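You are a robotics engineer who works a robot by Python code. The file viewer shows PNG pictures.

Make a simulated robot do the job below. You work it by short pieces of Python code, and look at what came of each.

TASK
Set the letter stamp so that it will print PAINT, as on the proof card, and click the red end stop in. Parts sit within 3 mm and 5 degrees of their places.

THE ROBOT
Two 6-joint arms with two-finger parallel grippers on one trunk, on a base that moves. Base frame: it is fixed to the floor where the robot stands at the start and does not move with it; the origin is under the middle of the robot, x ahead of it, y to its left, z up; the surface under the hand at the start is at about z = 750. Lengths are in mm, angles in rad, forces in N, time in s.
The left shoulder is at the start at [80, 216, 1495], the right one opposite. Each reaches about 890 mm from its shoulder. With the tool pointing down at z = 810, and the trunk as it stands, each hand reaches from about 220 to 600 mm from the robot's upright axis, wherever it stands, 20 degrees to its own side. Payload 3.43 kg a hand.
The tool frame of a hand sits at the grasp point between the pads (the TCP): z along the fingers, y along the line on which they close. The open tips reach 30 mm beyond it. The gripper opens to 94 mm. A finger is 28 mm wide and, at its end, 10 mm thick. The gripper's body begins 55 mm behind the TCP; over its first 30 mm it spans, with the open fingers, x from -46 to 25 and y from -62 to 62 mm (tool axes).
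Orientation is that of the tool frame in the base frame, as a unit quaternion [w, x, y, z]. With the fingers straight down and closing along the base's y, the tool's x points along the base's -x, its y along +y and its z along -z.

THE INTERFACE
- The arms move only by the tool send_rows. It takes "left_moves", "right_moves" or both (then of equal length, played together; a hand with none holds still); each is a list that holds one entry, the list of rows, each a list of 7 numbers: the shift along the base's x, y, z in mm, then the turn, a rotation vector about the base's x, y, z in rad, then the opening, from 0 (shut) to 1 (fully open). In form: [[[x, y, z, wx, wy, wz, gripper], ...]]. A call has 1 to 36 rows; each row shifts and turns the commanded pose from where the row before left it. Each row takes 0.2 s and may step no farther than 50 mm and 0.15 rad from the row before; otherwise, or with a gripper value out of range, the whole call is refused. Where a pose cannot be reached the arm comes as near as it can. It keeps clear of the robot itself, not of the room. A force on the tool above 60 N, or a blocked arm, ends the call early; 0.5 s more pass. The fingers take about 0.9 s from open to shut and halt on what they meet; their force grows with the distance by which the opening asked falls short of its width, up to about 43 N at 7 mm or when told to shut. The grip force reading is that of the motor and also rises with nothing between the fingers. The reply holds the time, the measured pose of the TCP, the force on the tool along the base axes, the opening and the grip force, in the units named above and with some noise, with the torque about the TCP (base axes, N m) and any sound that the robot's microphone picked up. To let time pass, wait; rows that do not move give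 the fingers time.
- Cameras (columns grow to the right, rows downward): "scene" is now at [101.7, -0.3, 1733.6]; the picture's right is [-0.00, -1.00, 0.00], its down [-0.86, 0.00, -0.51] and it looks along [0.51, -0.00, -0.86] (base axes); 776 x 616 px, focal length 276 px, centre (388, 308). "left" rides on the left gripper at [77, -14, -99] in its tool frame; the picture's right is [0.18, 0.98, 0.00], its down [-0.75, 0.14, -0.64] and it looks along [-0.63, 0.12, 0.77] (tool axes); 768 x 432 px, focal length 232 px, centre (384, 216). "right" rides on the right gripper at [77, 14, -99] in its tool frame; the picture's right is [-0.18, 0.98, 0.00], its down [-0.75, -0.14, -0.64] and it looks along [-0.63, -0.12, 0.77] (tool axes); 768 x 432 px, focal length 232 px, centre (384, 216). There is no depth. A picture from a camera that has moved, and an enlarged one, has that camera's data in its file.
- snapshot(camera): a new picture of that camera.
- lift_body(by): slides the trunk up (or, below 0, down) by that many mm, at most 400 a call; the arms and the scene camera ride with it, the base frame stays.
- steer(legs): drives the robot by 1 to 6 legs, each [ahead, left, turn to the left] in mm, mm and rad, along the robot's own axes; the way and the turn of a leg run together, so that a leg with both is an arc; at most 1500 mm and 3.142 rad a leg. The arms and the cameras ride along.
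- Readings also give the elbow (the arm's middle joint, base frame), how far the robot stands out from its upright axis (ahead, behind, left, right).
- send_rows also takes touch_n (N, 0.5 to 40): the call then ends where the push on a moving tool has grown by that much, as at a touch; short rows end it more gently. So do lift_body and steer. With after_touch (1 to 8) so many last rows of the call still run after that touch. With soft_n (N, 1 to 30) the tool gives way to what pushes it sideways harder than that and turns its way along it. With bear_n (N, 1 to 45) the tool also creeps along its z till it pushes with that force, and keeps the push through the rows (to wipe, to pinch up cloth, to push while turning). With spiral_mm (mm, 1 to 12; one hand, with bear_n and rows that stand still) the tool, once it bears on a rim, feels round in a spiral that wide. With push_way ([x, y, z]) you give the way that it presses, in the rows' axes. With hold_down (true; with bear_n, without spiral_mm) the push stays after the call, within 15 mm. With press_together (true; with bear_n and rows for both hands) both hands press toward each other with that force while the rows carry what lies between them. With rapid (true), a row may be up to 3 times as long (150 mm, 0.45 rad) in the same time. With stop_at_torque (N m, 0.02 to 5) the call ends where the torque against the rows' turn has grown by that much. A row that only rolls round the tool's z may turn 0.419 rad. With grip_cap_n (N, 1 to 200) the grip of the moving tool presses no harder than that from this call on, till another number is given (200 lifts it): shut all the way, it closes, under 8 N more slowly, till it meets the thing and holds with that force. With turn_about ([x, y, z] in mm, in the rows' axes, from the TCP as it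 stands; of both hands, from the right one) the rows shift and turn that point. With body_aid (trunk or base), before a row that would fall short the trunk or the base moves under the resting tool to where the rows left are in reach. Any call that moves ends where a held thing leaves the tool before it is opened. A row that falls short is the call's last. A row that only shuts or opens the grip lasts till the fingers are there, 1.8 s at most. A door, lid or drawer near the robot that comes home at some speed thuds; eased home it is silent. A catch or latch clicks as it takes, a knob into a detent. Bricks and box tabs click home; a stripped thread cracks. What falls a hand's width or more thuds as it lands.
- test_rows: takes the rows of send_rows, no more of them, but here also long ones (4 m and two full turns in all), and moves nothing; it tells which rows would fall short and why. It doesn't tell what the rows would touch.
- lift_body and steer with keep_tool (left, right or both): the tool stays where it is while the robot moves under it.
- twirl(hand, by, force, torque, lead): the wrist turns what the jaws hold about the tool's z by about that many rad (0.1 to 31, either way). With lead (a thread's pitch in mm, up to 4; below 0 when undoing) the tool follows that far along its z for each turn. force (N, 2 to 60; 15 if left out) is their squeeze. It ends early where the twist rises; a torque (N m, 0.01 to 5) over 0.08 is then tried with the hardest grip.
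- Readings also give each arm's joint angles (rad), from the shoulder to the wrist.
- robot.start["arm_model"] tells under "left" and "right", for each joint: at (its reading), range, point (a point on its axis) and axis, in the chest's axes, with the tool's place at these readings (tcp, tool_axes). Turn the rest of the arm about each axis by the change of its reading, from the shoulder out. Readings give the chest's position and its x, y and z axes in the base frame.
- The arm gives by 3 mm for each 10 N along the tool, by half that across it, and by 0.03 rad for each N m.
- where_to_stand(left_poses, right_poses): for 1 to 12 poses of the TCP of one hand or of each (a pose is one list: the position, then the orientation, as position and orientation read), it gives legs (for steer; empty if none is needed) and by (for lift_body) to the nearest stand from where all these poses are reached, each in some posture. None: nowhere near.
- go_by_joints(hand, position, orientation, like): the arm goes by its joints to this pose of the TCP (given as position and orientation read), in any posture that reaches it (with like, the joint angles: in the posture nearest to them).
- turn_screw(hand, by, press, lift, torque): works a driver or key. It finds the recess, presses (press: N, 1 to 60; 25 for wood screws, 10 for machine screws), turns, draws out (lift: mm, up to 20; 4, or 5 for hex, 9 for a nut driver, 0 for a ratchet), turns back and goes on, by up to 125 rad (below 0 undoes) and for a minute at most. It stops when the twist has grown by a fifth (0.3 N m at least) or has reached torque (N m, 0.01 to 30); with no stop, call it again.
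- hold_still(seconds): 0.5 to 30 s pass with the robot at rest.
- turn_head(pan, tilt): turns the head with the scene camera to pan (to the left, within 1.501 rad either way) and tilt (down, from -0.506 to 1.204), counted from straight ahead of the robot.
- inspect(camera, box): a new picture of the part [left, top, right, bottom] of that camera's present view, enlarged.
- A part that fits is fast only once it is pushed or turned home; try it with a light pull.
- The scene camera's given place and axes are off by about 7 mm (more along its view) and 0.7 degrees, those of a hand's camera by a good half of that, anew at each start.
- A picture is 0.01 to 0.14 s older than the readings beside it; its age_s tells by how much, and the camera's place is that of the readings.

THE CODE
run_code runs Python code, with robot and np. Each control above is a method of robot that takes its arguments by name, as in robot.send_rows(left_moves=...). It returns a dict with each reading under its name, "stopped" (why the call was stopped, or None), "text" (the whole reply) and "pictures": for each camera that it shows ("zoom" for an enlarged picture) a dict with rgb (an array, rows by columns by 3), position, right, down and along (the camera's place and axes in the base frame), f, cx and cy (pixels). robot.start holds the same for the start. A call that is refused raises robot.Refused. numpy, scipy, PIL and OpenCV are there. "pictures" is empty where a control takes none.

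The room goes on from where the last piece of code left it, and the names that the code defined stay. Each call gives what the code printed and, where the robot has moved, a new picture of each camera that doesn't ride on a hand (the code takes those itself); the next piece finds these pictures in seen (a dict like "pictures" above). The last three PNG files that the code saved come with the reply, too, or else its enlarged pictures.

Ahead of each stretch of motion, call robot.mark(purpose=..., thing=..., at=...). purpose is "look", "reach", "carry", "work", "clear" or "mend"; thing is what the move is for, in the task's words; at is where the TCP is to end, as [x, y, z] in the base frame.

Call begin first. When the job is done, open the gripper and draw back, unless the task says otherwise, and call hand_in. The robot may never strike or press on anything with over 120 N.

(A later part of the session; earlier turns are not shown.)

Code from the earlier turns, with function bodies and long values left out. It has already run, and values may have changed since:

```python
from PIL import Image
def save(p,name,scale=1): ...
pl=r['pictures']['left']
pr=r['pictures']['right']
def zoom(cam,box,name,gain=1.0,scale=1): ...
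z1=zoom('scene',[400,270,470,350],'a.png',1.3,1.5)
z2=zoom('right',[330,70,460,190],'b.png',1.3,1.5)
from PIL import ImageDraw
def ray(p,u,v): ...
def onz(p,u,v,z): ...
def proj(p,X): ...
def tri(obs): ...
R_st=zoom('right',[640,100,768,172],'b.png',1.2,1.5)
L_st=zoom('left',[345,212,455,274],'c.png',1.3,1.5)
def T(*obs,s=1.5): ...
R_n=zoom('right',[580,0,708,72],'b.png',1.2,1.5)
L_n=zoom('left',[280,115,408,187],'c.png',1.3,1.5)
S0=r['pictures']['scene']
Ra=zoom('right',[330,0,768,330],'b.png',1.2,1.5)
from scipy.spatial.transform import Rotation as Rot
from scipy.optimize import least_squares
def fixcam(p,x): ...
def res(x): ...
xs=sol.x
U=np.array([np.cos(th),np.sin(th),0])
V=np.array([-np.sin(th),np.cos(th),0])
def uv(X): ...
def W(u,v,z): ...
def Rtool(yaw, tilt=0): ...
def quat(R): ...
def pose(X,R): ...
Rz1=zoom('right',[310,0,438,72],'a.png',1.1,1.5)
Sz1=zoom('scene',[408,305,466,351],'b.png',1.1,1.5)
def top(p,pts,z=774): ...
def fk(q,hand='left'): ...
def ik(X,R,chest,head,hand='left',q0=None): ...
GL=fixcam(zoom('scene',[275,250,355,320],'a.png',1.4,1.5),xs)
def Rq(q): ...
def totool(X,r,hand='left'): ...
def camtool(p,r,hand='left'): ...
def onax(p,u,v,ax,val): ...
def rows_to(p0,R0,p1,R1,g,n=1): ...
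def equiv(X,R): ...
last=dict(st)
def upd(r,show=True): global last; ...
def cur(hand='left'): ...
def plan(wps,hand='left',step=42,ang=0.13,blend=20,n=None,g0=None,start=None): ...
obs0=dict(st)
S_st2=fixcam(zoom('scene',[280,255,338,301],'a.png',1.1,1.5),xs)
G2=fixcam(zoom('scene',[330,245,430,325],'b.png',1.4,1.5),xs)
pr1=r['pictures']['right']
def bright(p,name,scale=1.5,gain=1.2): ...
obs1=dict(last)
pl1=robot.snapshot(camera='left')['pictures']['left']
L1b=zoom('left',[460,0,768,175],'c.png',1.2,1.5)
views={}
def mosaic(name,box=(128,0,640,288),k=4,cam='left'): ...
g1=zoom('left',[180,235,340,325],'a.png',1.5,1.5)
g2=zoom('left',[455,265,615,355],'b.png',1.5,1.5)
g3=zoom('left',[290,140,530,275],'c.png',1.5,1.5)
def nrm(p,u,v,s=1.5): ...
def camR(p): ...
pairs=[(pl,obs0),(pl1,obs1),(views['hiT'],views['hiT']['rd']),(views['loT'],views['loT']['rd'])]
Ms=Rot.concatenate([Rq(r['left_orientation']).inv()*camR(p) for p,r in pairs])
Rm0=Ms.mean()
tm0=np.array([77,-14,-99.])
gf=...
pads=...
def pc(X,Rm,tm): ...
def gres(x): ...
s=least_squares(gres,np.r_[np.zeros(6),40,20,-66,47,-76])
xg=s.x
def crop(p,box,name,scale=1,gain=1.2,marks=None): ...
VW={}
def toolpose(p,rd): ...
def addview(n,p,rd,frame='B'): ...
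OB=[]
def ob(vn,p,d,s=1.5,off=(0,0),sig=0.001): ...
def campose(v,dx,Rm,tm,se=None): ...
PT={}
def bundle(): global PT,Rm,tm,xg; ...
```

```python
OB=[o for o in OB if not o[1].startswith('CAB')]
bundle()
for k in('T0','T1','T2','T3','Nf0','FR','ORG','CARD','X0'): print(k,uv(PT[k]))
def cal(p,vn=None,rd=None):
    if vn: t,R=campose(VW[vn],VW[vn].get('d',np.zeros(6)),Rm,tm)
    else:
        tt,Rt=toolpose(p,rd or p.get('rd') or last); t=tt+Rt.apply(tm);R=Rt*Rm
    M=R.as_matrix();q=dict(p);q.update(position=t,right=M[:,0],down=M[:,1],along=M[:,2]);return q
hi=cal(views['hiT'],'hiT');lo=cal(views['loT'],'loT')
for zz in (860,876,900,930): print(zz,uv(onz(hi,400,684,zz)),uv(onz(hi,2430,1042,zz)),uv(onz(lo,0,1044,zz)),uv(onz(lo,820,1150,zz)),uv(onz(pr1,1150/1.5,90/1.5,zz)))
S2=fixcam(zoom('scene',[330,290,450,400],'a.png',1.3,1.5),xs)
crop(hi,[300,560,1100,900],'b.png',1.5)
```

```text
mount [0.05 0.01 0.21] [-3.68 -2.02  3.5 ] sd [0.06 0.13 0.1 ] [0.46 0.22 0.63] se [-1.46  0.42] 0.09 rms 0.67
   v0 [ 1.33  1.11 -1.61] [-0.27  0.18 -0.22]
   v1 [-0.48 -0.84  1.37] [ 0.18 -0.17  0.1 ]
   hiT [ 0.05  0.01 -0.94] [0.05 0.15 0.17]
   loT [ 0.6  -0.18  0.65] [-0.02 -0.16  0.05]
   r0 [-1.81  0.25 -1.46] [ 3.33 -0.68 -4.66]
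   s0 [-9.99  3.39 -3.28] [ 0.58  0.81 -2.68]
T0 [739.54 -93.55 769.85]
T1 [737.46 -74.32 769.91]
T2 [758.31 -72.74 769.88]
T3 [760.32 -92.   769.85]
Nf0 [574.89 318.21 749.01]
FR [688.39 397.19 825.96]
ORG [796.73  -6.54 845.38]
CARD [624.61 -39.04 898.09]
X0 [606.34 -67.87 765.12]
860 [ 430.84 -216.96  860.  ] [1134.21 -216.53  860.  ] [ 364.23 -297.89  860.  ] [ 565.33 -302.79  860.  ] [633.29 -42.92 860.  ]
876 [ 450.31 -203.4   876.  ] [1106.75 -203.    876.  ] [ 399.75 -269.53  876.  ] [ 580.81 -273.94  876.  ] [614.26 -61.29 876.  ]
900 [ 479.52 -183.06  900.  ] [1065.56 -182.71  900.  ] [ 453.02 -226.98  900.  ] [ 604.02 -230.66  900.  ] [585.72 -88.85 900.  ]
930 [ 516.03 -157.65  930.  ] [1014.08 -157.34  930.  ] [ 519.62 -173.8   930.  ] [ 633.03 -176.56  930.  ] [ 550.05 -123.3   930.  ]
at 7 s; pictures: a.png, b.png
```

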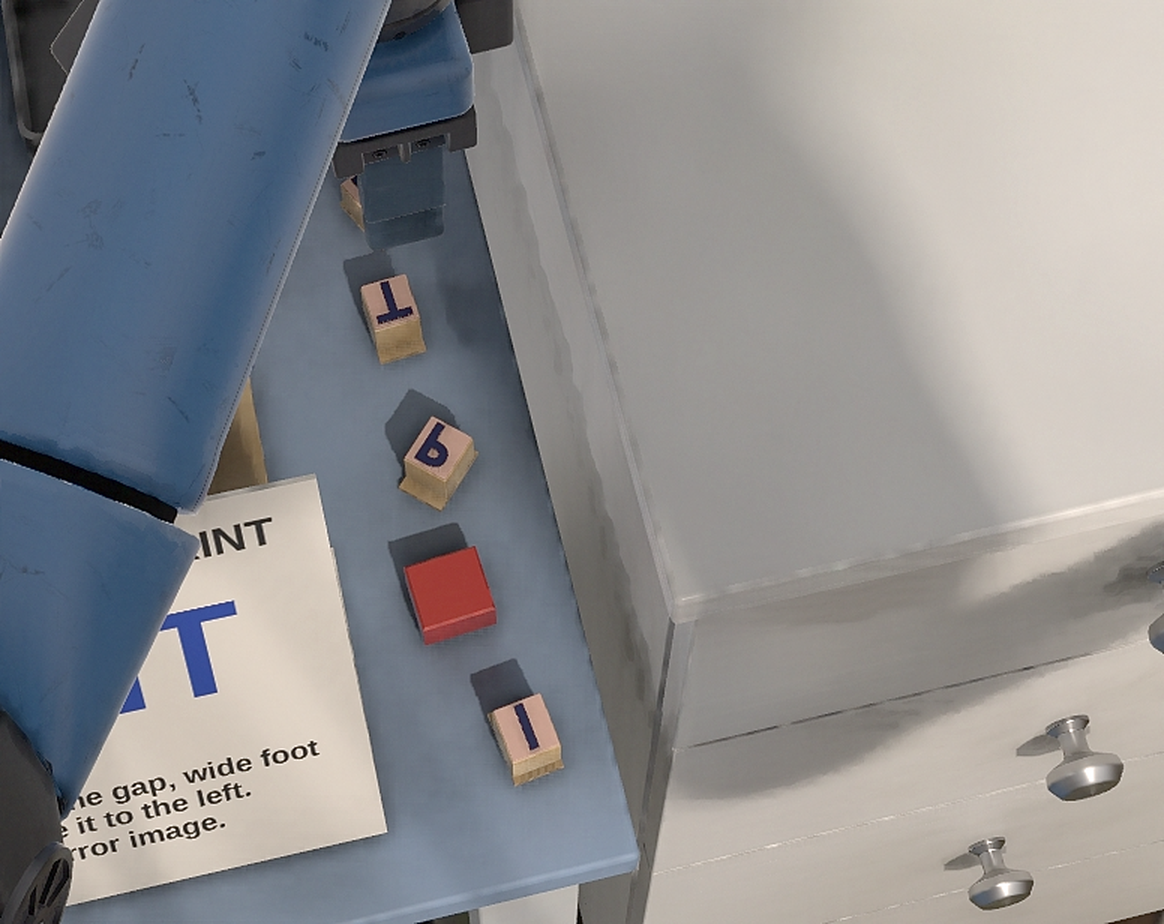

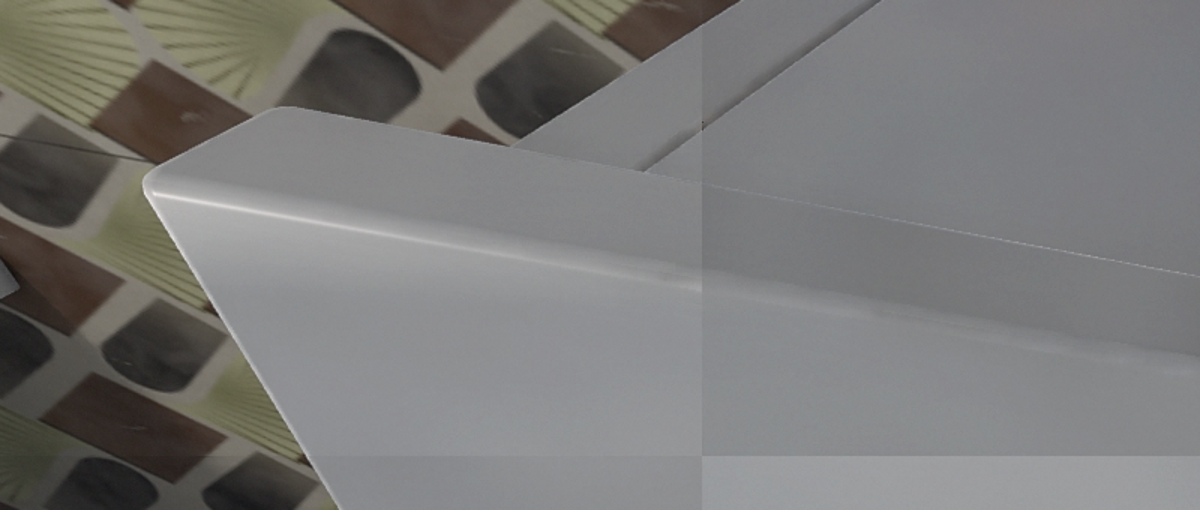

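```python
def boxpts(lo_,hi_,d=5):
    ax=[np.linspace(a,b,max(2,int((b-a)/d)+1)) for a,b in zip(lo_,hi_)];G=np.stack(np.meshgrid(*ax,indexing='ij'),-1).reshape(-1,3)
    m=np.zeros(len(G),bool)
    for k in range(3): m|=np.isclose(G[:,k],lo_[k])|np.isclose(G[:,k],hi_[k])
    return G[m]
def ring(r,z,n=32): a=np.linspace(0,2*np.pi,n); return np.c_[r*np.cos(a),r*np.sin(a),np.full(n,z)]
def boxedges(lo_,hi_):
    c=np.array([[x,y,z] for x in(lo_[0],hi_[0]) for y in(lo_[1],hi_[1]) for z in(lo_[2],hi_[2])],float)
    return [c[[i,j]] for i in range(8) for j in range(i+1,8) if bin(i^j).count('1')==1]
cambox=([-19,-17,-28],[19,17,2])
def hand(w):
    P={'fing':np.vstack([boxpts([-15,w/2,5],[15,w/2+10,30]),boxpts([-15,-w/2-10,5],[15,-w/2,30]),boxpts([-16,w/2,-55],[16,w/2+17,5]),boxpts([-16,-w/2-17,-55],[16,-w/2,5])]),
       'body':boxpts([-25,-47,-110],[25,47,-54]),'back':boxpts([-46,-18,-96],[-24,20,-53]),
       'wrist':np.vstack([ring(35,z) for z in range(-175,-105,5)]+[ring(np.sqrt(44**2-k*k),-205+k) for k in range(-40,41,5)]),
       'cam':np.vstack([Rm0.apply(boxpts(*cambox))+tm0,boxpts([25,-28,-132],[80,5,-108])])}
    return P
s0c=lambda p:fixcam(p,np.r_[VW['s0']['d']])
def unfix(p): 
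    return fixcam(p,-xs)
for G,rd,nm,hd_ in((G2,obs1,'a.png','left'),(GL,obs0,'b.png','left'),(S2,last,'c.png','left')):
    Gt=camtool(s0c(unfix(G)),rd,hd_)
    L=boxedges([-25,-47,-110],[25,47,-54])+boxedges([-46,-18,-96],[-24,20,-53])+[ring(35,-112),ring(35,-130),ring(35,-160),ring(44,-205)]+[Rm0.apply(e)+tm0 for e in boxedges(*cambox)]
    crop(G,[0,0,776,616],nm,1.5,1.4,[proj(Gt,l) for l in L])
```

```text
at 7 s; pictures: a.png, b.png, c.png
```

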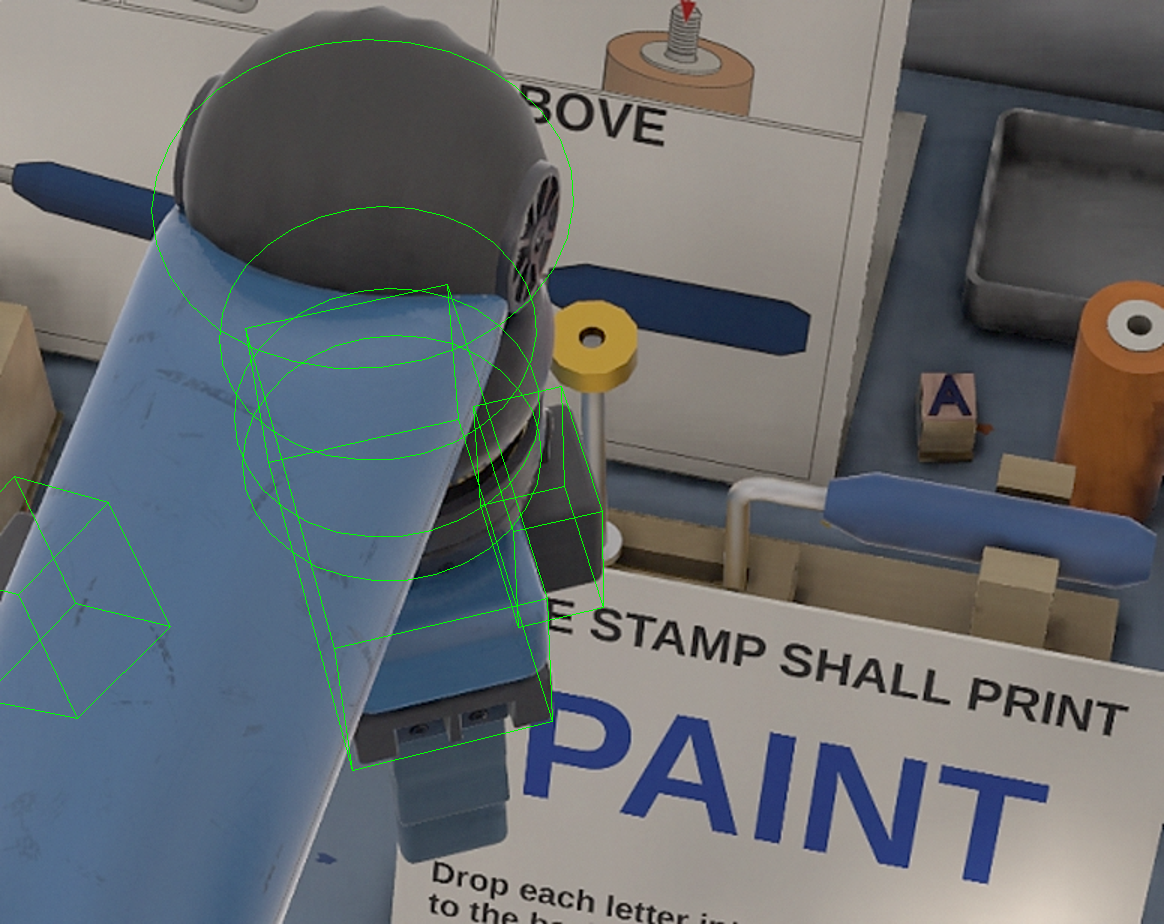

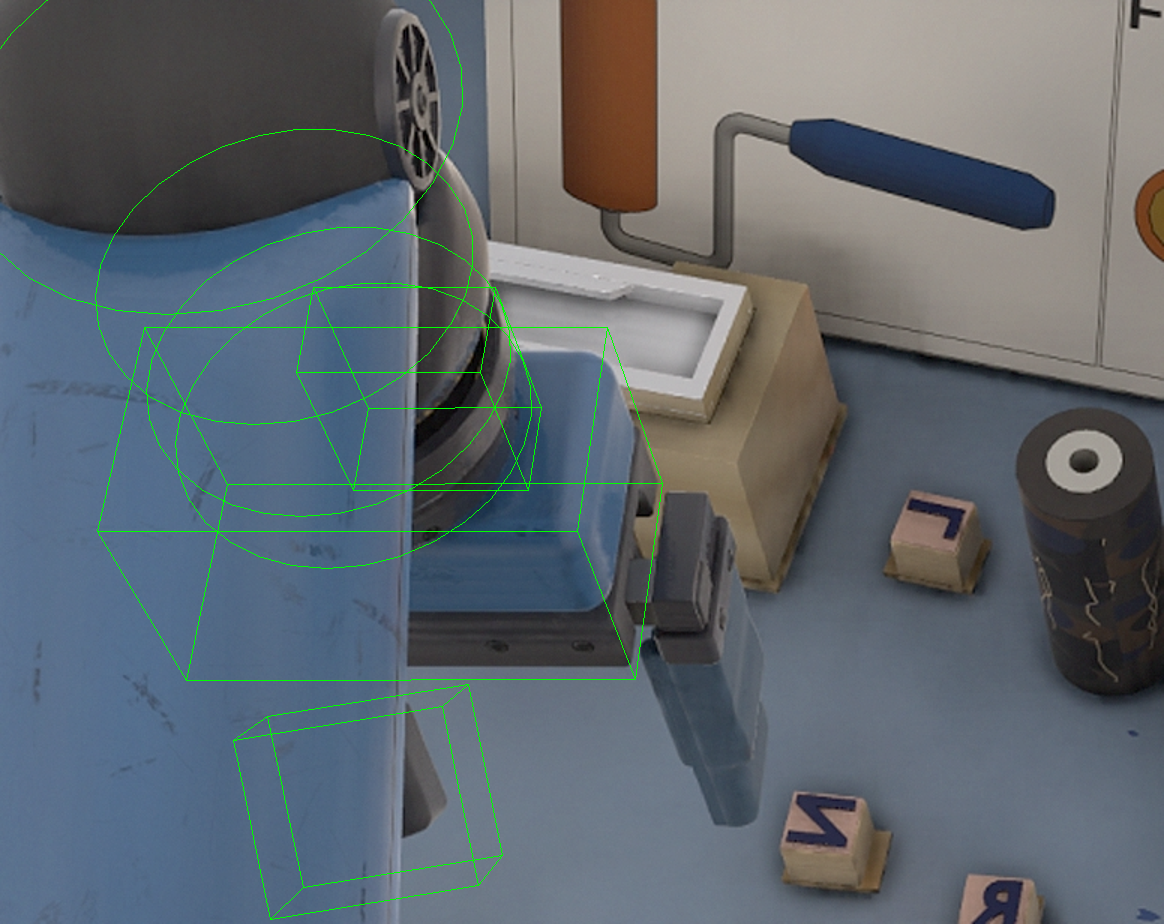

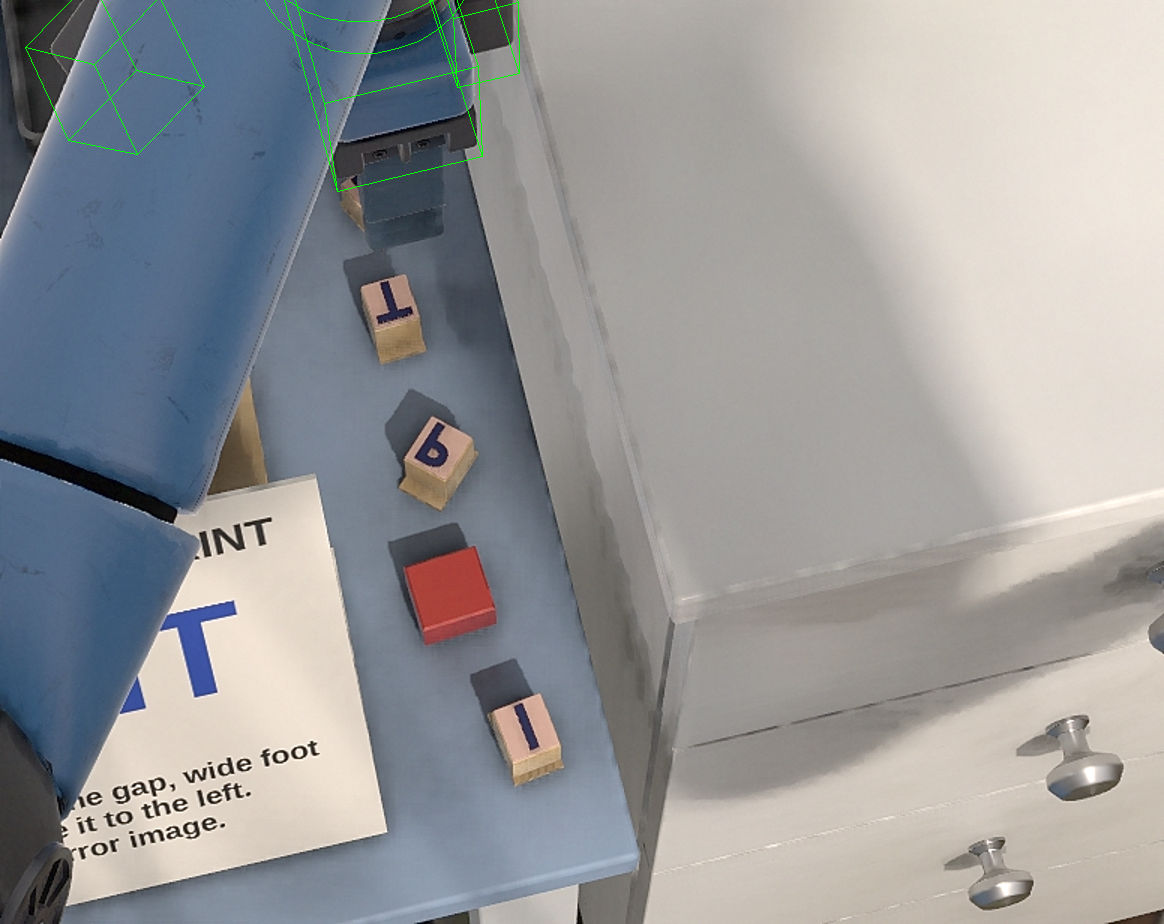

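```python
print('handle end',uv(tri([(hi,733*2,66*2),(lo,720*2,76*2)])[0]),uv(tri([(hi,750*2,70*2),(lo,745*2,82*2)])[0]))
print('cab side',tri([(hi,522*2,219*2),(lo,466*2,262*2)]),uv(tri([(hi,522*2,219*2),(lo,466*2,262*2)])[0]))
print('tray',uv(tri([(hi,938*2,240*2),(lo,982*2,292*2)])[0]))
print('orange r',np.linalg.norm(onz(hi,930*2,131*2,845.4)-PT['ORG']))
cambox=([-15,-14,-26],[15,14,2])
def hand(w):
    return {'fing':np.vstack([boxpts([-15,w/2,5],[15,w/2+10,30]),boxpts([-15,-w/2-10,5],[15,-w/2,30]),boxpts([-16,w/2,-55],[16,w/2+17,5]),boxpts([-16,-w/2-17,-55],[16,-w/2,5])]),
       'body':boxpts([-25,-47,-110],[25,47,-54]),'back':boxpts([-46,-18,-98],[-24,20,-58]),
       'wrist':np.vstack([ring(35 if z>-135 else 39,z) for z in range(-175,-105,5)]+[ring(np.sqrt(42**2-k*k),-205+k) for k in range(-40,41,5)]),
       'cam':np.vstack([Rm0.apply(boxpts(*cambox))+tm0,boxpts([25,-26,-128],[80,2,-108])])}
def dbox(P,lo_,hi_):
    q=np.maximum(np.array(lo_)-P,P-np.array(hi_)); return np.linalg.norm(np.maximum(q,0),axis=1)+np.minimum(q.max(1),0)
def dcyl(P,c,r,z0,z1):
    q=np.c_[np.hypot(P[:,0]-c[0],P[:,1]-c[1])-r,np.maximum(z0-P[:,2],P[:,2]-z1)]; return np.linalg.norm(np.maximum(q,0),axis=1)+np.minimum(q.max(1),0)
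def dslant(P,a,b,v0,v1,t=5):
    a=np.array(a,float);e=np.array(b)-a;L=np.linalg.norm(e);e/=L;n=np.array([e[1],-e[0]]);Q=P[:,[0,2]]-a
    return dbox(np.c_[Q@e,Q@n,P[:,1]],[0,0,v0],[L,t,v1])
LET={'T':(748.9,-83.1),'P':(679,-89),'A':(809,56),'E':(803,-87),'I':(557.5,-98.5),'X':(621,-81.5),'N':(583.5,335.5),'R':(566,277),'L':(707,339)}
OBS={'cab':lambda P:dbox(P,[550,-1000,0],[990,-157,926]),'slab':lambda P:dbox(P,[536,-1020,924],[990,-142,949]),
 'card':lambda P:dslant(P,(538,746),(624,899),-39,203),'cardback':lambda P:dbox(P,[600,0,746],[655,165,850]),'poster':lambda P:dslant(P,(776,746),(926,1012),92,513),
 'handle':lambda P:dcyl(P[:,[0,2,1]],(705,843),12,-26,110),'clip':lambda P:dbox(P,[676,20,746],[735,45,843]),'nut':lambda P:dcyl(P,(708,168),18,746,904),
 'orange':lambda P:dcyl(P,(797,-6.5),20.5,746,846),'black':lambda P:dcyl(P,(676,273),20.5,746,848),'tray':lambda P:dbox(P,[848,-105,746],[925,58,773]),
 'cradle':lambda P:dbox(P,[675,384,746],[746,551,815]),'stamp':lambda P:dbox(P,[688,397,746],[733,538,826]),'table':lambda P:dbox(P,[505,-130,700],[985,592,747])}
for k,c in LET.items(): OBS[k]=(lambda c:lambda P:dcyl(P,c,16,746,771))(c)
def clear(p,R,w,skip=(),top=3):
    out=[]
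    for part,P in hand(w).items():
        Q=R.apply(P)+p;Q=np.c_[Q@U,Q@V,Q[:,2]]
        for n,f in OBS.items():
            if n not in skip: out.append((round(float(f(Q).min()),1),part,n))
    return sorted(out)[:top]
def grasp(c,yawdeg,tiltdeg,off=0,ztip=759):
    # tips' middle at c shifted by off along tool x; tilt>0 leans the wrist away from the camera side
    R=Rtool(np.radians(yawdeg),np.radians(tiltdeg)); x=Rtool(np.radians(yawdeg)).as_matrix()[:,0]
    return W(c[0],c[1],ztip)+off*x-30*R.as_matrix()[:,2],R
for k,y,off in [('T',82.5,0),('T',82.5,5),('N',173.6,5),('I',86,-5),('A',88,-5),('P',33,5),('P',213,-5),('X',82.4,0),('X',172.4,0),('X',-7.6,0)]:
    print(k,y,off)
    for t in (-20,-15,-10,-5,0,5,10,15,20,25): print('   ',t,clear(*grasp(LET[k],y,t,off),38 if k!='X' else 44,(k,'table')))
```

```text
nge')]
    -15 [(-2.0, 'cam', 'handle'), (4.1, 'body', 'orange'), (7.6, 'cam', 'clip')]
    -10 [(6.9, 'cam', 'handle'), (8.6, 'fing', 'E'), (11.9, 'body', 'orange')]
    -5 [(8.6, 'fing', 'E'), (15.4, 'cam', 'handle'), (20.0, 'body', 'orange')]
    0 [(8.7, 'fing', 'E'), (19.9, 'wrist', 'slab'), (22.3, 'fing', 'P')]
    5 [(3.2, 'wrist', 'slab'), (8.7, 'fing', 'E'), (15.7, 'back', 'cab')]
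    10 [(-10.6, 'wrist', 'slab'), (5.2, 'back', 'cab'), (5.2, 'wrist', 'cab')]
    15 [(-12.3, 'wrist', 'slab'), (-8.0, 'wrist', 'cab'), (-4.8, 'back', 'cab')]
    20 [(-20.5, 'wrist', 'cab'), (-14.3, 'back', 'cab'), (-12.4, 'wrist', 'slab')]
    25 [(-31.0, 'wrist', 'cab'), (-23.0, 'back', 'cab'), (-12.5, 'wrist', 'slab')]
T 82.5 5
    -20 [(-8.9, 'cam', 'handle'), (-6.7, 'body', 'orange'), (-4.0, 'body', 'handle')]
    -15 [(-2.2, 'cam', 'handle'), (-0.2, 'body', 'orange'), (3.8, 'body', 'handle')]
    -10 [(6.8, 'cam', 'handle'), (7.1, 'body', 'orange'), (8.6, 'fing', 'E')]
    -5 [(8.6, 'fing', 'E'), (15.1, 'body', 'orange'), (15.3, 'cam', 'handle')]
    0 [(8.7, 'fing', 'E'), (22.3, 'fing', 'P'), (22.6, 'body', 'orange')]
    5 [(8.1, 'wrist', 'slab'), (8.7, 'fing', 'E'), (20.7, 'back', 'cab')]
    10 [(-7.4, 'wrist', 'slab'), (8.7, 'fing', 'E'), (10.0, 'wrist', 'cab')]
    15 [(-11.7, 'wrist', 'slab'), (-3.9, 'wrist', 'cab'), (0.1, 'back', 'cab')]
    20 [(-15.8, 'wrist', 'cab'), (-12.4, 'wrist', 'slab'), (-9.3, 'back', 'cab')]
    25 [(-28.1, 'wrist', 'cab'), (-18.0, 'back', 'cab'), (-12.5, 'wrist', 'slab')]
N 173.6 5
    -20 [(8.0, 'fing', 'R'), (61.5, 'body', 'R'), (67.2, 'fing', 'black')]
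    -15 [(9.4, 'fing', 'R'), (64.1, 'body', 'R'), (66.8, 'fing', 'black')]
    -10 [(10.9, 'fing', 'R'), (60.7, 'back', 'black'), (63.9, 'body', 'black')]
    -5 [(11.6, 'fing', 'R'), (54.6, 'back', 'black'), (56.7, 'body', 'black')]
    0 [(11.7, 'fing', 'R'), (49.2, 'back', 'black'), (49.7, 'body', 'black')]
    5 [(11.7, 'fing', 'R'), (42.3, 'body', 'black'), (44.4, 'back', 'black')]
    10 [(11.7, 'fing', 'R'), (34.5, 'body', 'black'), (39.8, 'back', 'black')]
    15 [(11.7, 'fing', 'R'), (26.6, 'body', 'black'), (36.1, 'back', 'black')]
    20 [(11.8, 'fing', 'R'), (18.8, 'body', 'black'), (33.6, 'back', 'black')]
    25 [(11.7, 'body', 'black'), (11.9, 'fing', 'R'), (29.0, 'back', 'cradle')]
I 86 -5
    -20 [(-0.7, 'body', 'card'), (15.7, 'fing', 'card'), (15.9, 'fing', 'X')]
    -15 [(6.7, 'body', 'card'), (16.4, 'fing', 'X'), (22.3, 'fing', 'card')]
    -10 [(15.3, 'body', 'card'), (17.1, 'fing', 'X'), (22.0, 'back', 'cab')]
    -5 [(13.9, 'back', 'cab'), (14.0, 'wrist', 'slab'), (17.9, 'fing', 'X')]
    0 [(-0.4, 'wrist', 'slab'), (6.2, 'back', 'cab'), (14.6, 'wrist', 'cab')]
    5 [(-11.1, 'wrist', 'slab'), (-3.9, 'back', 'cab'), (0.1, 'wrist', 'cab')]
    10 [(-13.6, 'back', 'cab'), (-12.1, 'wrist', 'slab'), (-11.2, 'wrist', 'cab')]
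    15 [(-22.7, 'back', 'cab'), (-20.3, 'wrist', 'cab'), (-12.3, 'wrist', 'slab')]
    20 [(-30.6, 'back', 'cab'), (-28.5, 'wrist', 'cab'), (-17.1, 'body', 'cab')]
    25 [(-38.5, 'back', 'cab'), (-36.4, 'wrist', 'cab'), (-26.0, 'body', 'cab')]
A 88 -5
    -20 [(-2.5, 'body', 'poster'), (-1.4, 'fing', 'poster'), (7.1, 'fing', 'tray')]
    -15 [(-2.2, 'body', 'poster'), (-0.3, 'fing', 'poster'), (7.0, 'fing', 'tray')]
    -10 [(-2.2, 'body', 'poster'), (5.6, 'fing', 'poster'), (7.0, 'fing', 'tray')]
    -5 [(-1.6, 'body', 'poster'), (4.6, 'back', 'orange'), (7.0, 'fing', 'tray')]
    0 [(1.0, 'back', 'orange'), (7.0, 'fing', 'tray'), (8.1, 'body', 'poster')]
    5 [(-3.3, 'back', 'orange'), (1.4, 'body', 'orange'), (6.7, 'fing', 'tray')]
    10 [(-8.3, 'back', 'orange'), (-5.1, 'body', 'orange'), (3.5, 'fing', 'orange')]
    15 [(-11.7, 'back', 'orange'), (-11.7, 'body', 'orange'), (-3.4, 'fing', 'orange')]
    20 [(-16.6, 'body', 'orange'), (-14.4, 'back', 'orange'), (-10.0, 'fing', 'orange')]
    25 [(-18.5, 'body', 'orange'), (-16.0, 'fing', 'orange'), (-14.0, 'back', 'orange')]
P 33 5
    -20 [(-4.6, 'body', 'handle'), (7.2, 'cam', 'orange'), (7.9, 'fing', 'handle')]
    -15 [(1.8, 'body', 'handle'), (11.2, 'cam', 'clip'), (12.8, 'fing', 'handle')]
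    -10 [(9.1, 'body', 'handle'), (15.2, 'fing', 'X'), (17.1, 'fing', 'T')]
    -5 [(15.0, 'fing', 'X'), (17.0, 'body', 'handle'), (19.6, 'fing', 'T')]
    0 [(15.0, 'fing', 'X'), (17.6, 'wrist', 'slab'), (20.6, 'body', 'cab')]
    5 [(5.9, 'wrist', 'slab'), (12.1, 'body', 'cab'), (14.0, 'fing', 'X')]
    10 [(-5.4, 'wrist', 'slab'), (3.7, 'body', 'cab'), (9.6, 'back', 'cab')]
    15 [(-12.3, 'wrist', 'slab'), (-4.4, 'body', 'cab'), (0.4, 'wrist', 'cab')]
    20 [(-12.4, 'wrist', 'slab'), (-12.2, 'body', 'cab'), (-8.5, 'wrist', 'cab')]
    25 [(-19.6, 'body', 'cab'), (-17.9, 'wrist', 'cab'), (-12.1, 'wrist', 'slab')]
P 213 -5
    -20 [(-53.5, 'cam', 'cab'), (-12.2, 'body', 'cab'), (-12.0, 'wrist', 'slab')]
    -15 [(-47.2, 'cam', 'cab'), (-11.8, 'wrist', 'slab'), (-4.4, 'body', 'cab')]
    -10 [(-40.1, 'cam', 'cab'), (-5.5, 'wrist', 'slab'), (3.7, 'body', 'cab')]
    -5 [(-32.3, 'cam', 'cab'), (5.9, 'wrist', 'slab'), (11.1, 'cam', 'slab')]
    0 [(-24.0, 'cam', 'cab'), (7.0, 'cam', 'slab'), (12.8, 'back', 'handle')]
    5 [(-15.1, 'cam', 'cab'), (0.4, 'cam', 'slab'), (6.9, 'back', 'handle')]
    10 [(-5.7, 'cam', 'cab'), (-1.8, 'cam', 'slab'), (0.7, 'back', 'handle')]
    15 [(-1.1, 'cam', 'slab'), (-1.0, 'back', 'handle'), (1.8, 'body', 'handle')]
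    20 [(-4.6, 'body', 'handle'), (-1.0, 'back', 'handle'), (-0.8, 'cam', 'slab')]
    25 [(-10.8, 'body', 'handle'), (-0.9, 'back', 'handle'), (4.7, 'fing', 'handle')]
X 82.4 0
    -20 [(-10.1, 'cam', 'cardback'), (-2.5, 'cam', 'card'), (-2.4, 'body', 'card')]
    -15 [(-2.5, 'cam', 'card'), (-2.4, 'body', 'card'), (-2.0, 'wrist', 'card')]
    -10 [(-2.4, 'cam', 'card'), (-2.3, 'body', 'card'), (-1.5, 'wrist', 'card')]
    -5 [(-2.4, 'cam', 'card'), (-2.1, 'wrist', 'card'), (4.7, 'body', 'card')]
    0 [(-1.0, 'cam', 'card'), (7.8, 'wrist', 'card'), (9.3, 'fing', 'P')]
    5 [(1.8, 'cam', 'card'), (4.8, 'wrist', 'slab'), (9.3, 'fing', 'P')]
    10 [(-9.9, 'wrist', 'slab'), (4.2, 'cam', 'card'), (6.8, 'back', 'cab')]
    15 [(-12.3, 'wrist', 'slab'), (-7.3, 'wrist', 'cab'), (-3.2, 'back', 'cab')]
    20 [(-19.1, 'wrist', 'cab'), (-12.6, 'back', 'cab'), (-12.4, 'wrist', 'slab')]
    25 [(-29.4, 'wrist', 'cab'), (-21.4, 'back', 'cab'), (-12.5, 'wrist', 'slab')]
X 172.4 0
    -20 [(-2.4, 'body', 'card'), (5.2, 'fing', 'card'), (16.2, 'wrist', 'slab')]
    -15 [(-0.8, 'body', 'card'), (5.3, 'fing', 'card'), (17.7, 'wrist', 'slab')]
    -10 [(-2.5, 'body', 'card'), (5.2, 'fing', 'card'), (17.2, 'wrist', 'card')]
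    -5 [(-2.3, 'body', 'card'), (5.3, 'fing', 'card'), (11.2, 'wrist', 'card')]
    0 [(-2.3, 'body', 'card'), (5.6, 'fing', 'card'), (8.2, 'wrist', 'card')]
    5 [(-2.4, 'body', 'card'), (7.5, 'wrist', 'card'), (9.7, 'fing', 'card')]
    10 [(-2.4, 'body', 'card'), (9.5, 'wrist', 'card'), (15.5, 'fing', 'card')]
    15 [(0.1, 'body', 'card'), (14.6, 'wrist', 'card'), (22.0, 'fing', 'card')]
    20 [(11.8, 'body', 'card'), (17.3, 'body', 'handle'), (20.0, 'fing', 'P')]
    25 [(7.8, 'body', 'handle'), (17.8, 'fing', 'P'), (23.1, 'body', 'card')]
X -7.6 0
    -20 [(11.8, 'body', 'card'), (17.3, 'body', 'handle'), (20.0, 'fing', 'P')]
    -15 [(0.1, 'body', 'card'), (15.0, 'wrist', 'card'), (21.7, 'cam', 'handle')]
    -10 [(-2.4, 'body', 'card'), (9.6, 'wrist', 'card'), (15.5, 'fing', 'card')]
    -5 [(-2.4, 'body', 'card'), (7.1, 'wrist', 'card'), (9.7, 'fing', 'card')]
    0 [(-2.3, 'body', 'card'), (5.6, 'fing', 'card'), (7.6, 'wrist', 'card')]
    5 [(-2.3, 'body', 'card'), (5.3, 'fing', 'card'), (11.1, 'wrist', 'card')]
    10 [(-2.5, 'body', 'card'), (5.2, 'fing', 'card'), (16.2, 'cam', 'card')]
    15 [(-0.8, 'body', 'card'), (5.3, 'fing', 'card'), (16.9, 'cam', 'card')]
    20 [(-2.4, 'body', 'card'), (5.2, 'fing', 'card'), (16.2, 'wrist', 'slab')]
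    25 [(-2.1, 'body', 'card'), (5.3, 'fing', 'card'), (14.8, 'wrist', 'slab')]
at 7 s; pictures: none, as the robot has not moved
```

```python
print('handle end',uv(tri([(hi,733*2,66*2),(lo,720*2,76*2)])[0]),'cab side',uv(tri([(hi,522*2,219*2),(lo,466*2,262*2)])[0]),'tray',uv(tri([(hi,938*2,240*2),(lo,982*2,292*2)])[0]),'orange r',np.linalg.norm(onz(hi,930*2,131*2,845.4)-PT['ORG']))
def pathclear(w,skip=(),start=None):
    pp=[start or cur()]+plan.path;out=[]
    for (a,Ra),(b,Rb) in zip(pp[:-1],pp[1:]):
        for f in (0.34,0.67,1):
            c=clear(a+(b-a)*f,Rot.from_rotvec((Rb*Ra.inv()).as_rotvec()*f)*Ra,w,skip,1)[0]; out.append(c)
    best={}
    for c in out:
        if c[1:] not in best or c[0]<best[c[1:]]: best[c[1:]]=c[0]
    return sorted((v,*k) for k,v in best.items())[:4]
def go(wps,touch=None,show=True,**kw):
    rows=plan(wps,**kw); a={} if touch is None else dict(touch_n=touch)
    return upd(robot.send_rows(left_moves=[rows],**a),show)
pg,Rg=grasp(LET['T'],82.3,0,0,782)
plan([(pg,Rg,0.4)],step=30); print(pathclear(42,('T','table')))
robot.mark(purpose='reach',thing='letter T',at=[float(a) for a in pg-[0,0,23]])
go([(pg,Rg,0.4)],step=30)
m=mosaic('preT',(0,0,768,324),4); bright(m,'a.png',0.5)
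Tz=zoom('left',[325,115,453,187],'b.png',1.2,1.5); Tz['rd']=dict(last)
print(uv(pg),uv(toolpose(Tz,last)[0]))
```

```text
handle end [709.26 -23.2  855.03] cab side [ 579.17 -140.48  763.69] tray [847.74 -81.82 796.09] orange r 20.443525465553872
[(9.6, 'back', 'slab'), (12.9, 'fing', 'E')]
stop None | L [749.23 -82.5  812.2 ] yaw 82.3 z [-0.001, -0.004, -1.0] F [ 0.13  0.85 -0.4 ] g 36.5 0.0 chest [199.0, -62.5, 1414.0] t 8.7
   ["left joints allow a turn about the tool's z of: [1.92, -3.84]"]
[748.9 -83.1 812. ] [749.11 -82.16 812.31]
at 9 s; pictures: scene, a.png, b.png
```

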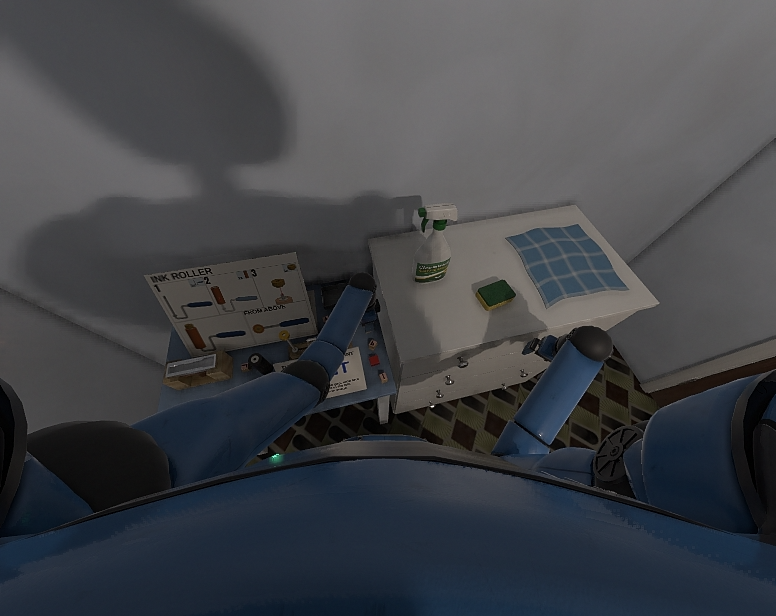

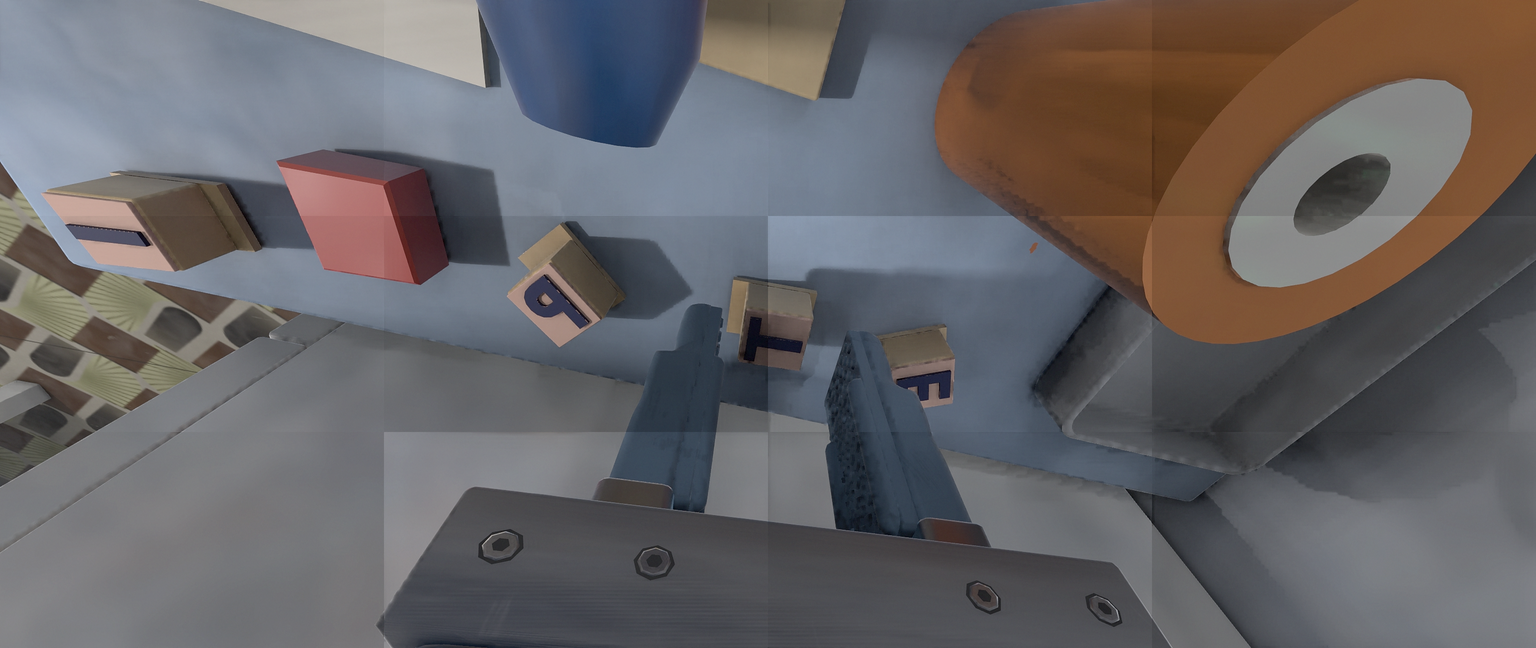

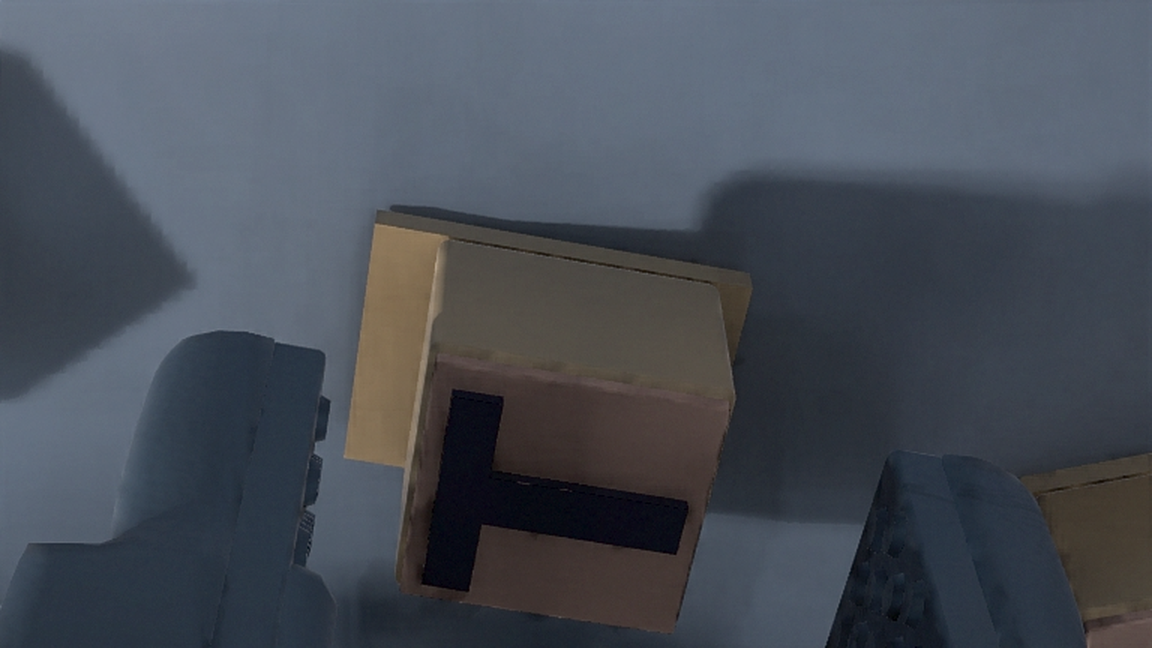

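```python
addview('preT',m,m['rd'])
ob('preT',Tz,dict(T1=(438,361),T2=(728,408),T3=(675,633),T0=(404,595),Tf1=(375,224),Tf0=(344,459),Tf2=(752,286)))
ob('loT',views['loT'],dict(Tf1=(1096,249),Tf0=(1085,351),Tf2=(1238,271)),1.3,(680,200))
ob('hiT',views['hiT'],dict(Tf1=(995,260),Tf0=(984,358),Tf2=(1127,280)),1.5,(860,160))
ob('preT',m,dict(I3=(44,193),I0=(134,204),I1=(174,272),I2=(95,263),X0=(277,161),X3=(386,181),X2=(419,284),X1=(324,269),P0=(508,295),P1=(553,265),P2=(602,317),P3=(560,346),ORG=(1343,194)),0.5,sig=0.003)
pads+=[([13.5,-18.25,29.5],nrm(Tz,325,351)),([13.5,18.25,29.5],nrm(Tz,890,451))]
bundle()
for k in('T0','T1','T2','T3','Tf0','Tf1','Tf2','FR','ORG','X0'): print(k,uv(PT[k]))
def intool(p):
    M=Rm.as_matrix();q=dict(p);q.update(position=tm,right=M[:,0],down=M[:,1],along=M[:,2]);return q
Tt=intool(Tz); v=VW['preT']; Rt=Rot.from_rotvec(v['d'][:3])*v['R']; tt=v['t']+v['d'][3:]
for k in('T0','T1','T2','T3','Tf0','Tf1','Tf2'): print(k,Rt.inv().apply(PT[k]-tt))
xf=Rt.inv().apply(PT['Tf1']-tt)[0]
for a in [(376,210),(375,224),(750,273),(752,286),(441,238),(719,286),(432,342),(735,392)]: print(a,onax(Tt,a[0]/1.5,a[1]/1.5,0,xf))
```

```text
mount [0.08 0.04 0.23] [-3.8  -1.95  3.65] sd [0.06 0.12 0.1 ] [0.41 0.2  0.61] se [-0.4  -0.42] 0.07 rms 0.72
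   v0 [ 1.12  0.82 -1.71] [-0.23  0.08 -0.13]
   v1 [-0.28 -0.91  1.58] [ 0.14 -0.12  0.15]
   hiT [-0.09 -0.12 -0.87] [0.07 0.19 0.15]
   loT [ 0.03 -0.07  0.48] [-0.   -0.06  0.33]
   r0 [-1.82  1.56 -1.47] [ 3.51  0.52 -4.81]
   s0 [-9.96  3.84 -3.22] [ 2.32  1.21 -4.73]
   preT [1.13 0.44 0.11] [-0.05 -0.12 -0.39]
T0 [739.31 -93.23 771.3 ]
T1 [737.39 -74.14 771.37]
T2 [758.07 -72.47 771.25]
T3 [760.08 -91.54 771.1 ]
Tf0 [733.42 -94.51 750.65]
Tf1 [731.63 -74.61 749.9 ]
Tf2 [761.23 -71.85 750.09]
FR [688.74 395.83 826.93]
ORG [795.85  -6.39 847.57]
X0 [606.82 -67.52 766.42]
T0 [-10.05 -10.49  40.67]
T1 [  9.13 -10.94  40.56]
T2 [ 9.2   9.81 40.63]
T3 [-9.96 10.35 40.83]
Tf0 [-10.82 -16.42  61.35]
Tf1 [  9.16 -16.66  62.04]
Tf2 [ 9.64 13.06 61.78]
(376, 210) [  9.16 -16.71  64.76]
(375, 224) [  9.16 -16.63  62.  ]
(750, 273) [ 9.16 13.41 65.56]
(752, 286) [ 9.16 13.37 63.02]
(441, 238) [  9.16 -11.47  61.57]
(719, 286) [ 9.16 10.61 61.86]
(432, 342) [  9.16 -11.46  43.05]
(735, 392) [ 9.16 10.5  43.41]
at 9 s; pictures: none, as the robot has not moved
```

```python
OBS['tray']=lambda P:dbox(P,[845,-105,746],[925,58,797])
OBS['handle']=lambda P:dcyl(P[:,[0,2,1]],(706,846),12,-26,110)
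OBS['orange']=lambda P:dcyl(P,(796,-6.5),20.5,746,848)
pg,Rg=grasp((748.7,-82.8),82.4,0,0,760)
robot.mark(purpose='reach',thing='letter T',at=[float(a) for a in pg])
rows=plan([(pg,Rg,0.39)],step=12,g0=0.39)+[[0,0,0,0,0,0,0.0]]
upd(robot.send_rows(left_moves=[rows],grip_cap_n=25))
Tg=zoom('left',[325,130,453,202],'b.png',1.3,1.5); Tg['rd']=dict(last)
```

```text
stop None | L [750.28 -81.67 790.9 ] yaw 82.3 z [-0.002, 0.007, -1.0] F [0.11 0.43 0.9 ] g 20.8 23.4 chest [199.2, -62.6, 1414.0] t 10.9
   ["left joints allow a turn about the tool's z of: [1.92, -3.84]"]
at 11 s; pictures: scene, b.png
```

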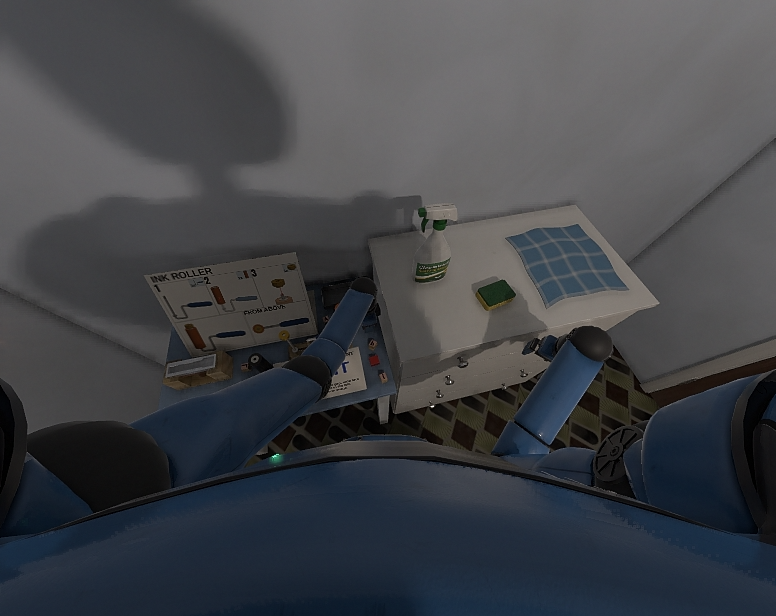

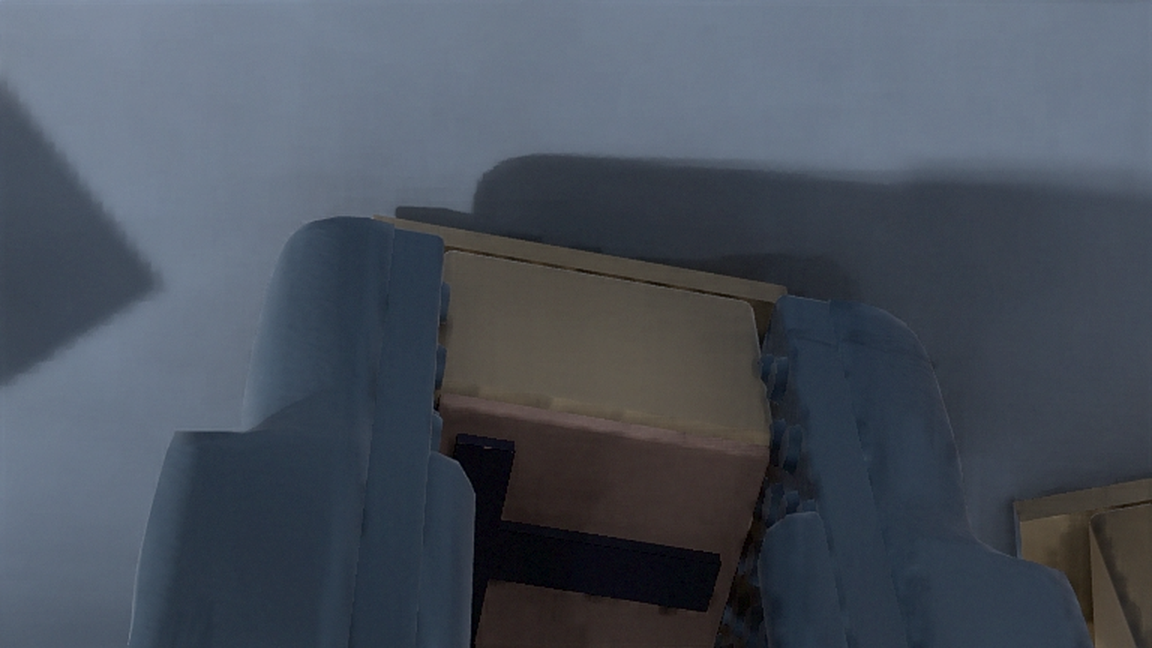

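```python
# glyph model from the pre-grasp view (letter frame = tool axes at pre-grasp, origin at the body's bottom centre)
org=np.array([-0.6,-0.5,65.0])
gl=[onax(Tt,a/1.5,b/1.5,2,40.0)-org for a,b in [(452,398),(503,404),(687,509),(677,555)]]
fo=[onax(Tt,a/1.5,b/1.5,0,xf)-org for a,b in [(376,210),(750,273),(441,238),(719,286)]]
def pnp(p,P,px,t0,R0=Rot.identity(),s=1.5,sr=0.2):
    o=np.array([nrm(p,a,b,s) for a,b in px])
    def f(x): return np.r_[((pc((Rot.from_rotvec(x[:3])*R0).apply(P)+x[3:],Rm,tm)-o)/0.0007).ravel(),x[:3]/sr]
    s_=least_squares(f,np.r_[0,0,0,t0]);sd=np.sqrt(np.diag(np.linalg.inv(s_.jac.T@s_.jac)))
    print('rot deg',np.degrees(s_.x[:3]),'t',s_.x[3:],'sd',np.degrees(sd[:3]),sd[3:],'rms',np.sqrt(np.mean(s_.fun**2)).round(2)); return Rot.from_rotvec(s_.x[:3])*R0,s_.x[3:]
pnp(Tg,np.array(gl+fo),[(455,443),(514,449),(720,563),(708,611),(373,214),(786,287),(447,250),(752,303)],[0,0,43])
def Rt_(y,t=0): return Rtool(np.radians(y),np.radians(t))
yS=-12.05
wps=[(W(749,-80,900),Rt_(82.4),0),(W(755,-55,948),Rt_(88),0),(W(768,170,950),Rt_(172),0),(W(716,385,925),Rt_(252),0),(W(709.3,416.5,884),Rt_(270+yS),0)]
rows=plan(wps,g0=0,ang=0.135); print(len(rows),pathclear(22,('T','table')),np.abs(np.array(rows)[:,3:6]).max())
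t=robot.test_rows(left_moves=[rows]);print(t['text'])
```

```text
rot deg [-0.23 -0.7   0.56] t [-1.83  0.65 42.39] sd [0.19 0.25 0.23] [0.19 0.09 0.39] rms 0.64
28 [(13.4, 'back', 'slab'), (15.3, 'fing', 'E'), (28.0, 'fing', 'stamp'), (28.8, 'fing', 'nut')] 0.13267487449687299
every row is in reach
at 11 s; pictures: scene
```

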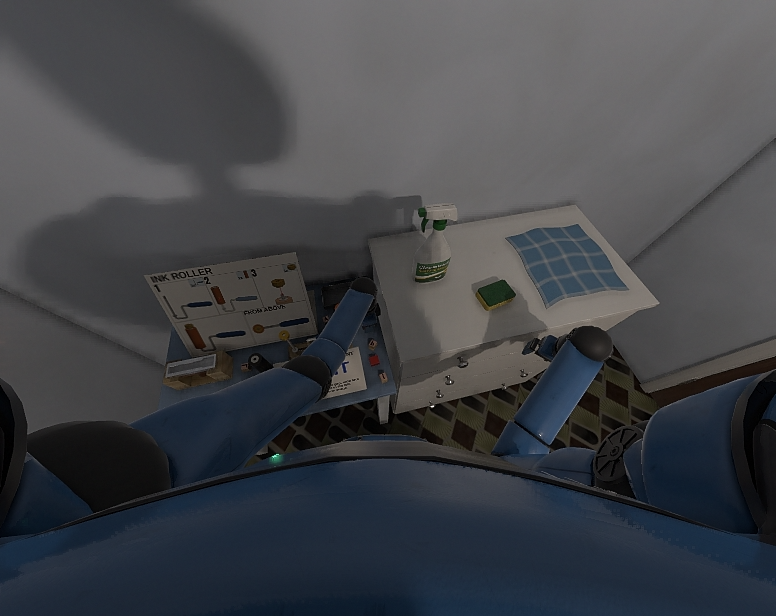

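```python
wps[-1]=(W(709.8,415,884),Rt_(270+yS),0)
robot.mark(purpose='carry',thing='letter T',at=[float(a) for a in W(709.8,415,862)])
go(wps,g0=0,ang=0.135,start=toolpose(Tg,last))
m=mosaic('gapT',(192,0,576,324),4); bright(m,'a.png',0.9,1.0)
Gz=zoom('left',[315,115,459,196],'b.png',1.0,1.5); Gz['rd']=dict(last)
Sg=zoom('scene',[160,335,240,400],'c.png',1.1,1.3)
print(uv(toolpose(Gz,last)[0]))
```

```text
stop None | L [707.86 413.08 882.9 ] yaw -101.9 z [-0.002, 0.004, -1.0] F [-0.7  -0.56  0.4 ] g 20.8 23.4 chest [199.2, -62.5, 1414.0] t 17.6
   ["left joints allow a turn about the tool's z of: [4.014, -1.92]"]
[708.32 412.85 883.77]
at 18 s; pictures: scene, a.png, b.png, c.png
```

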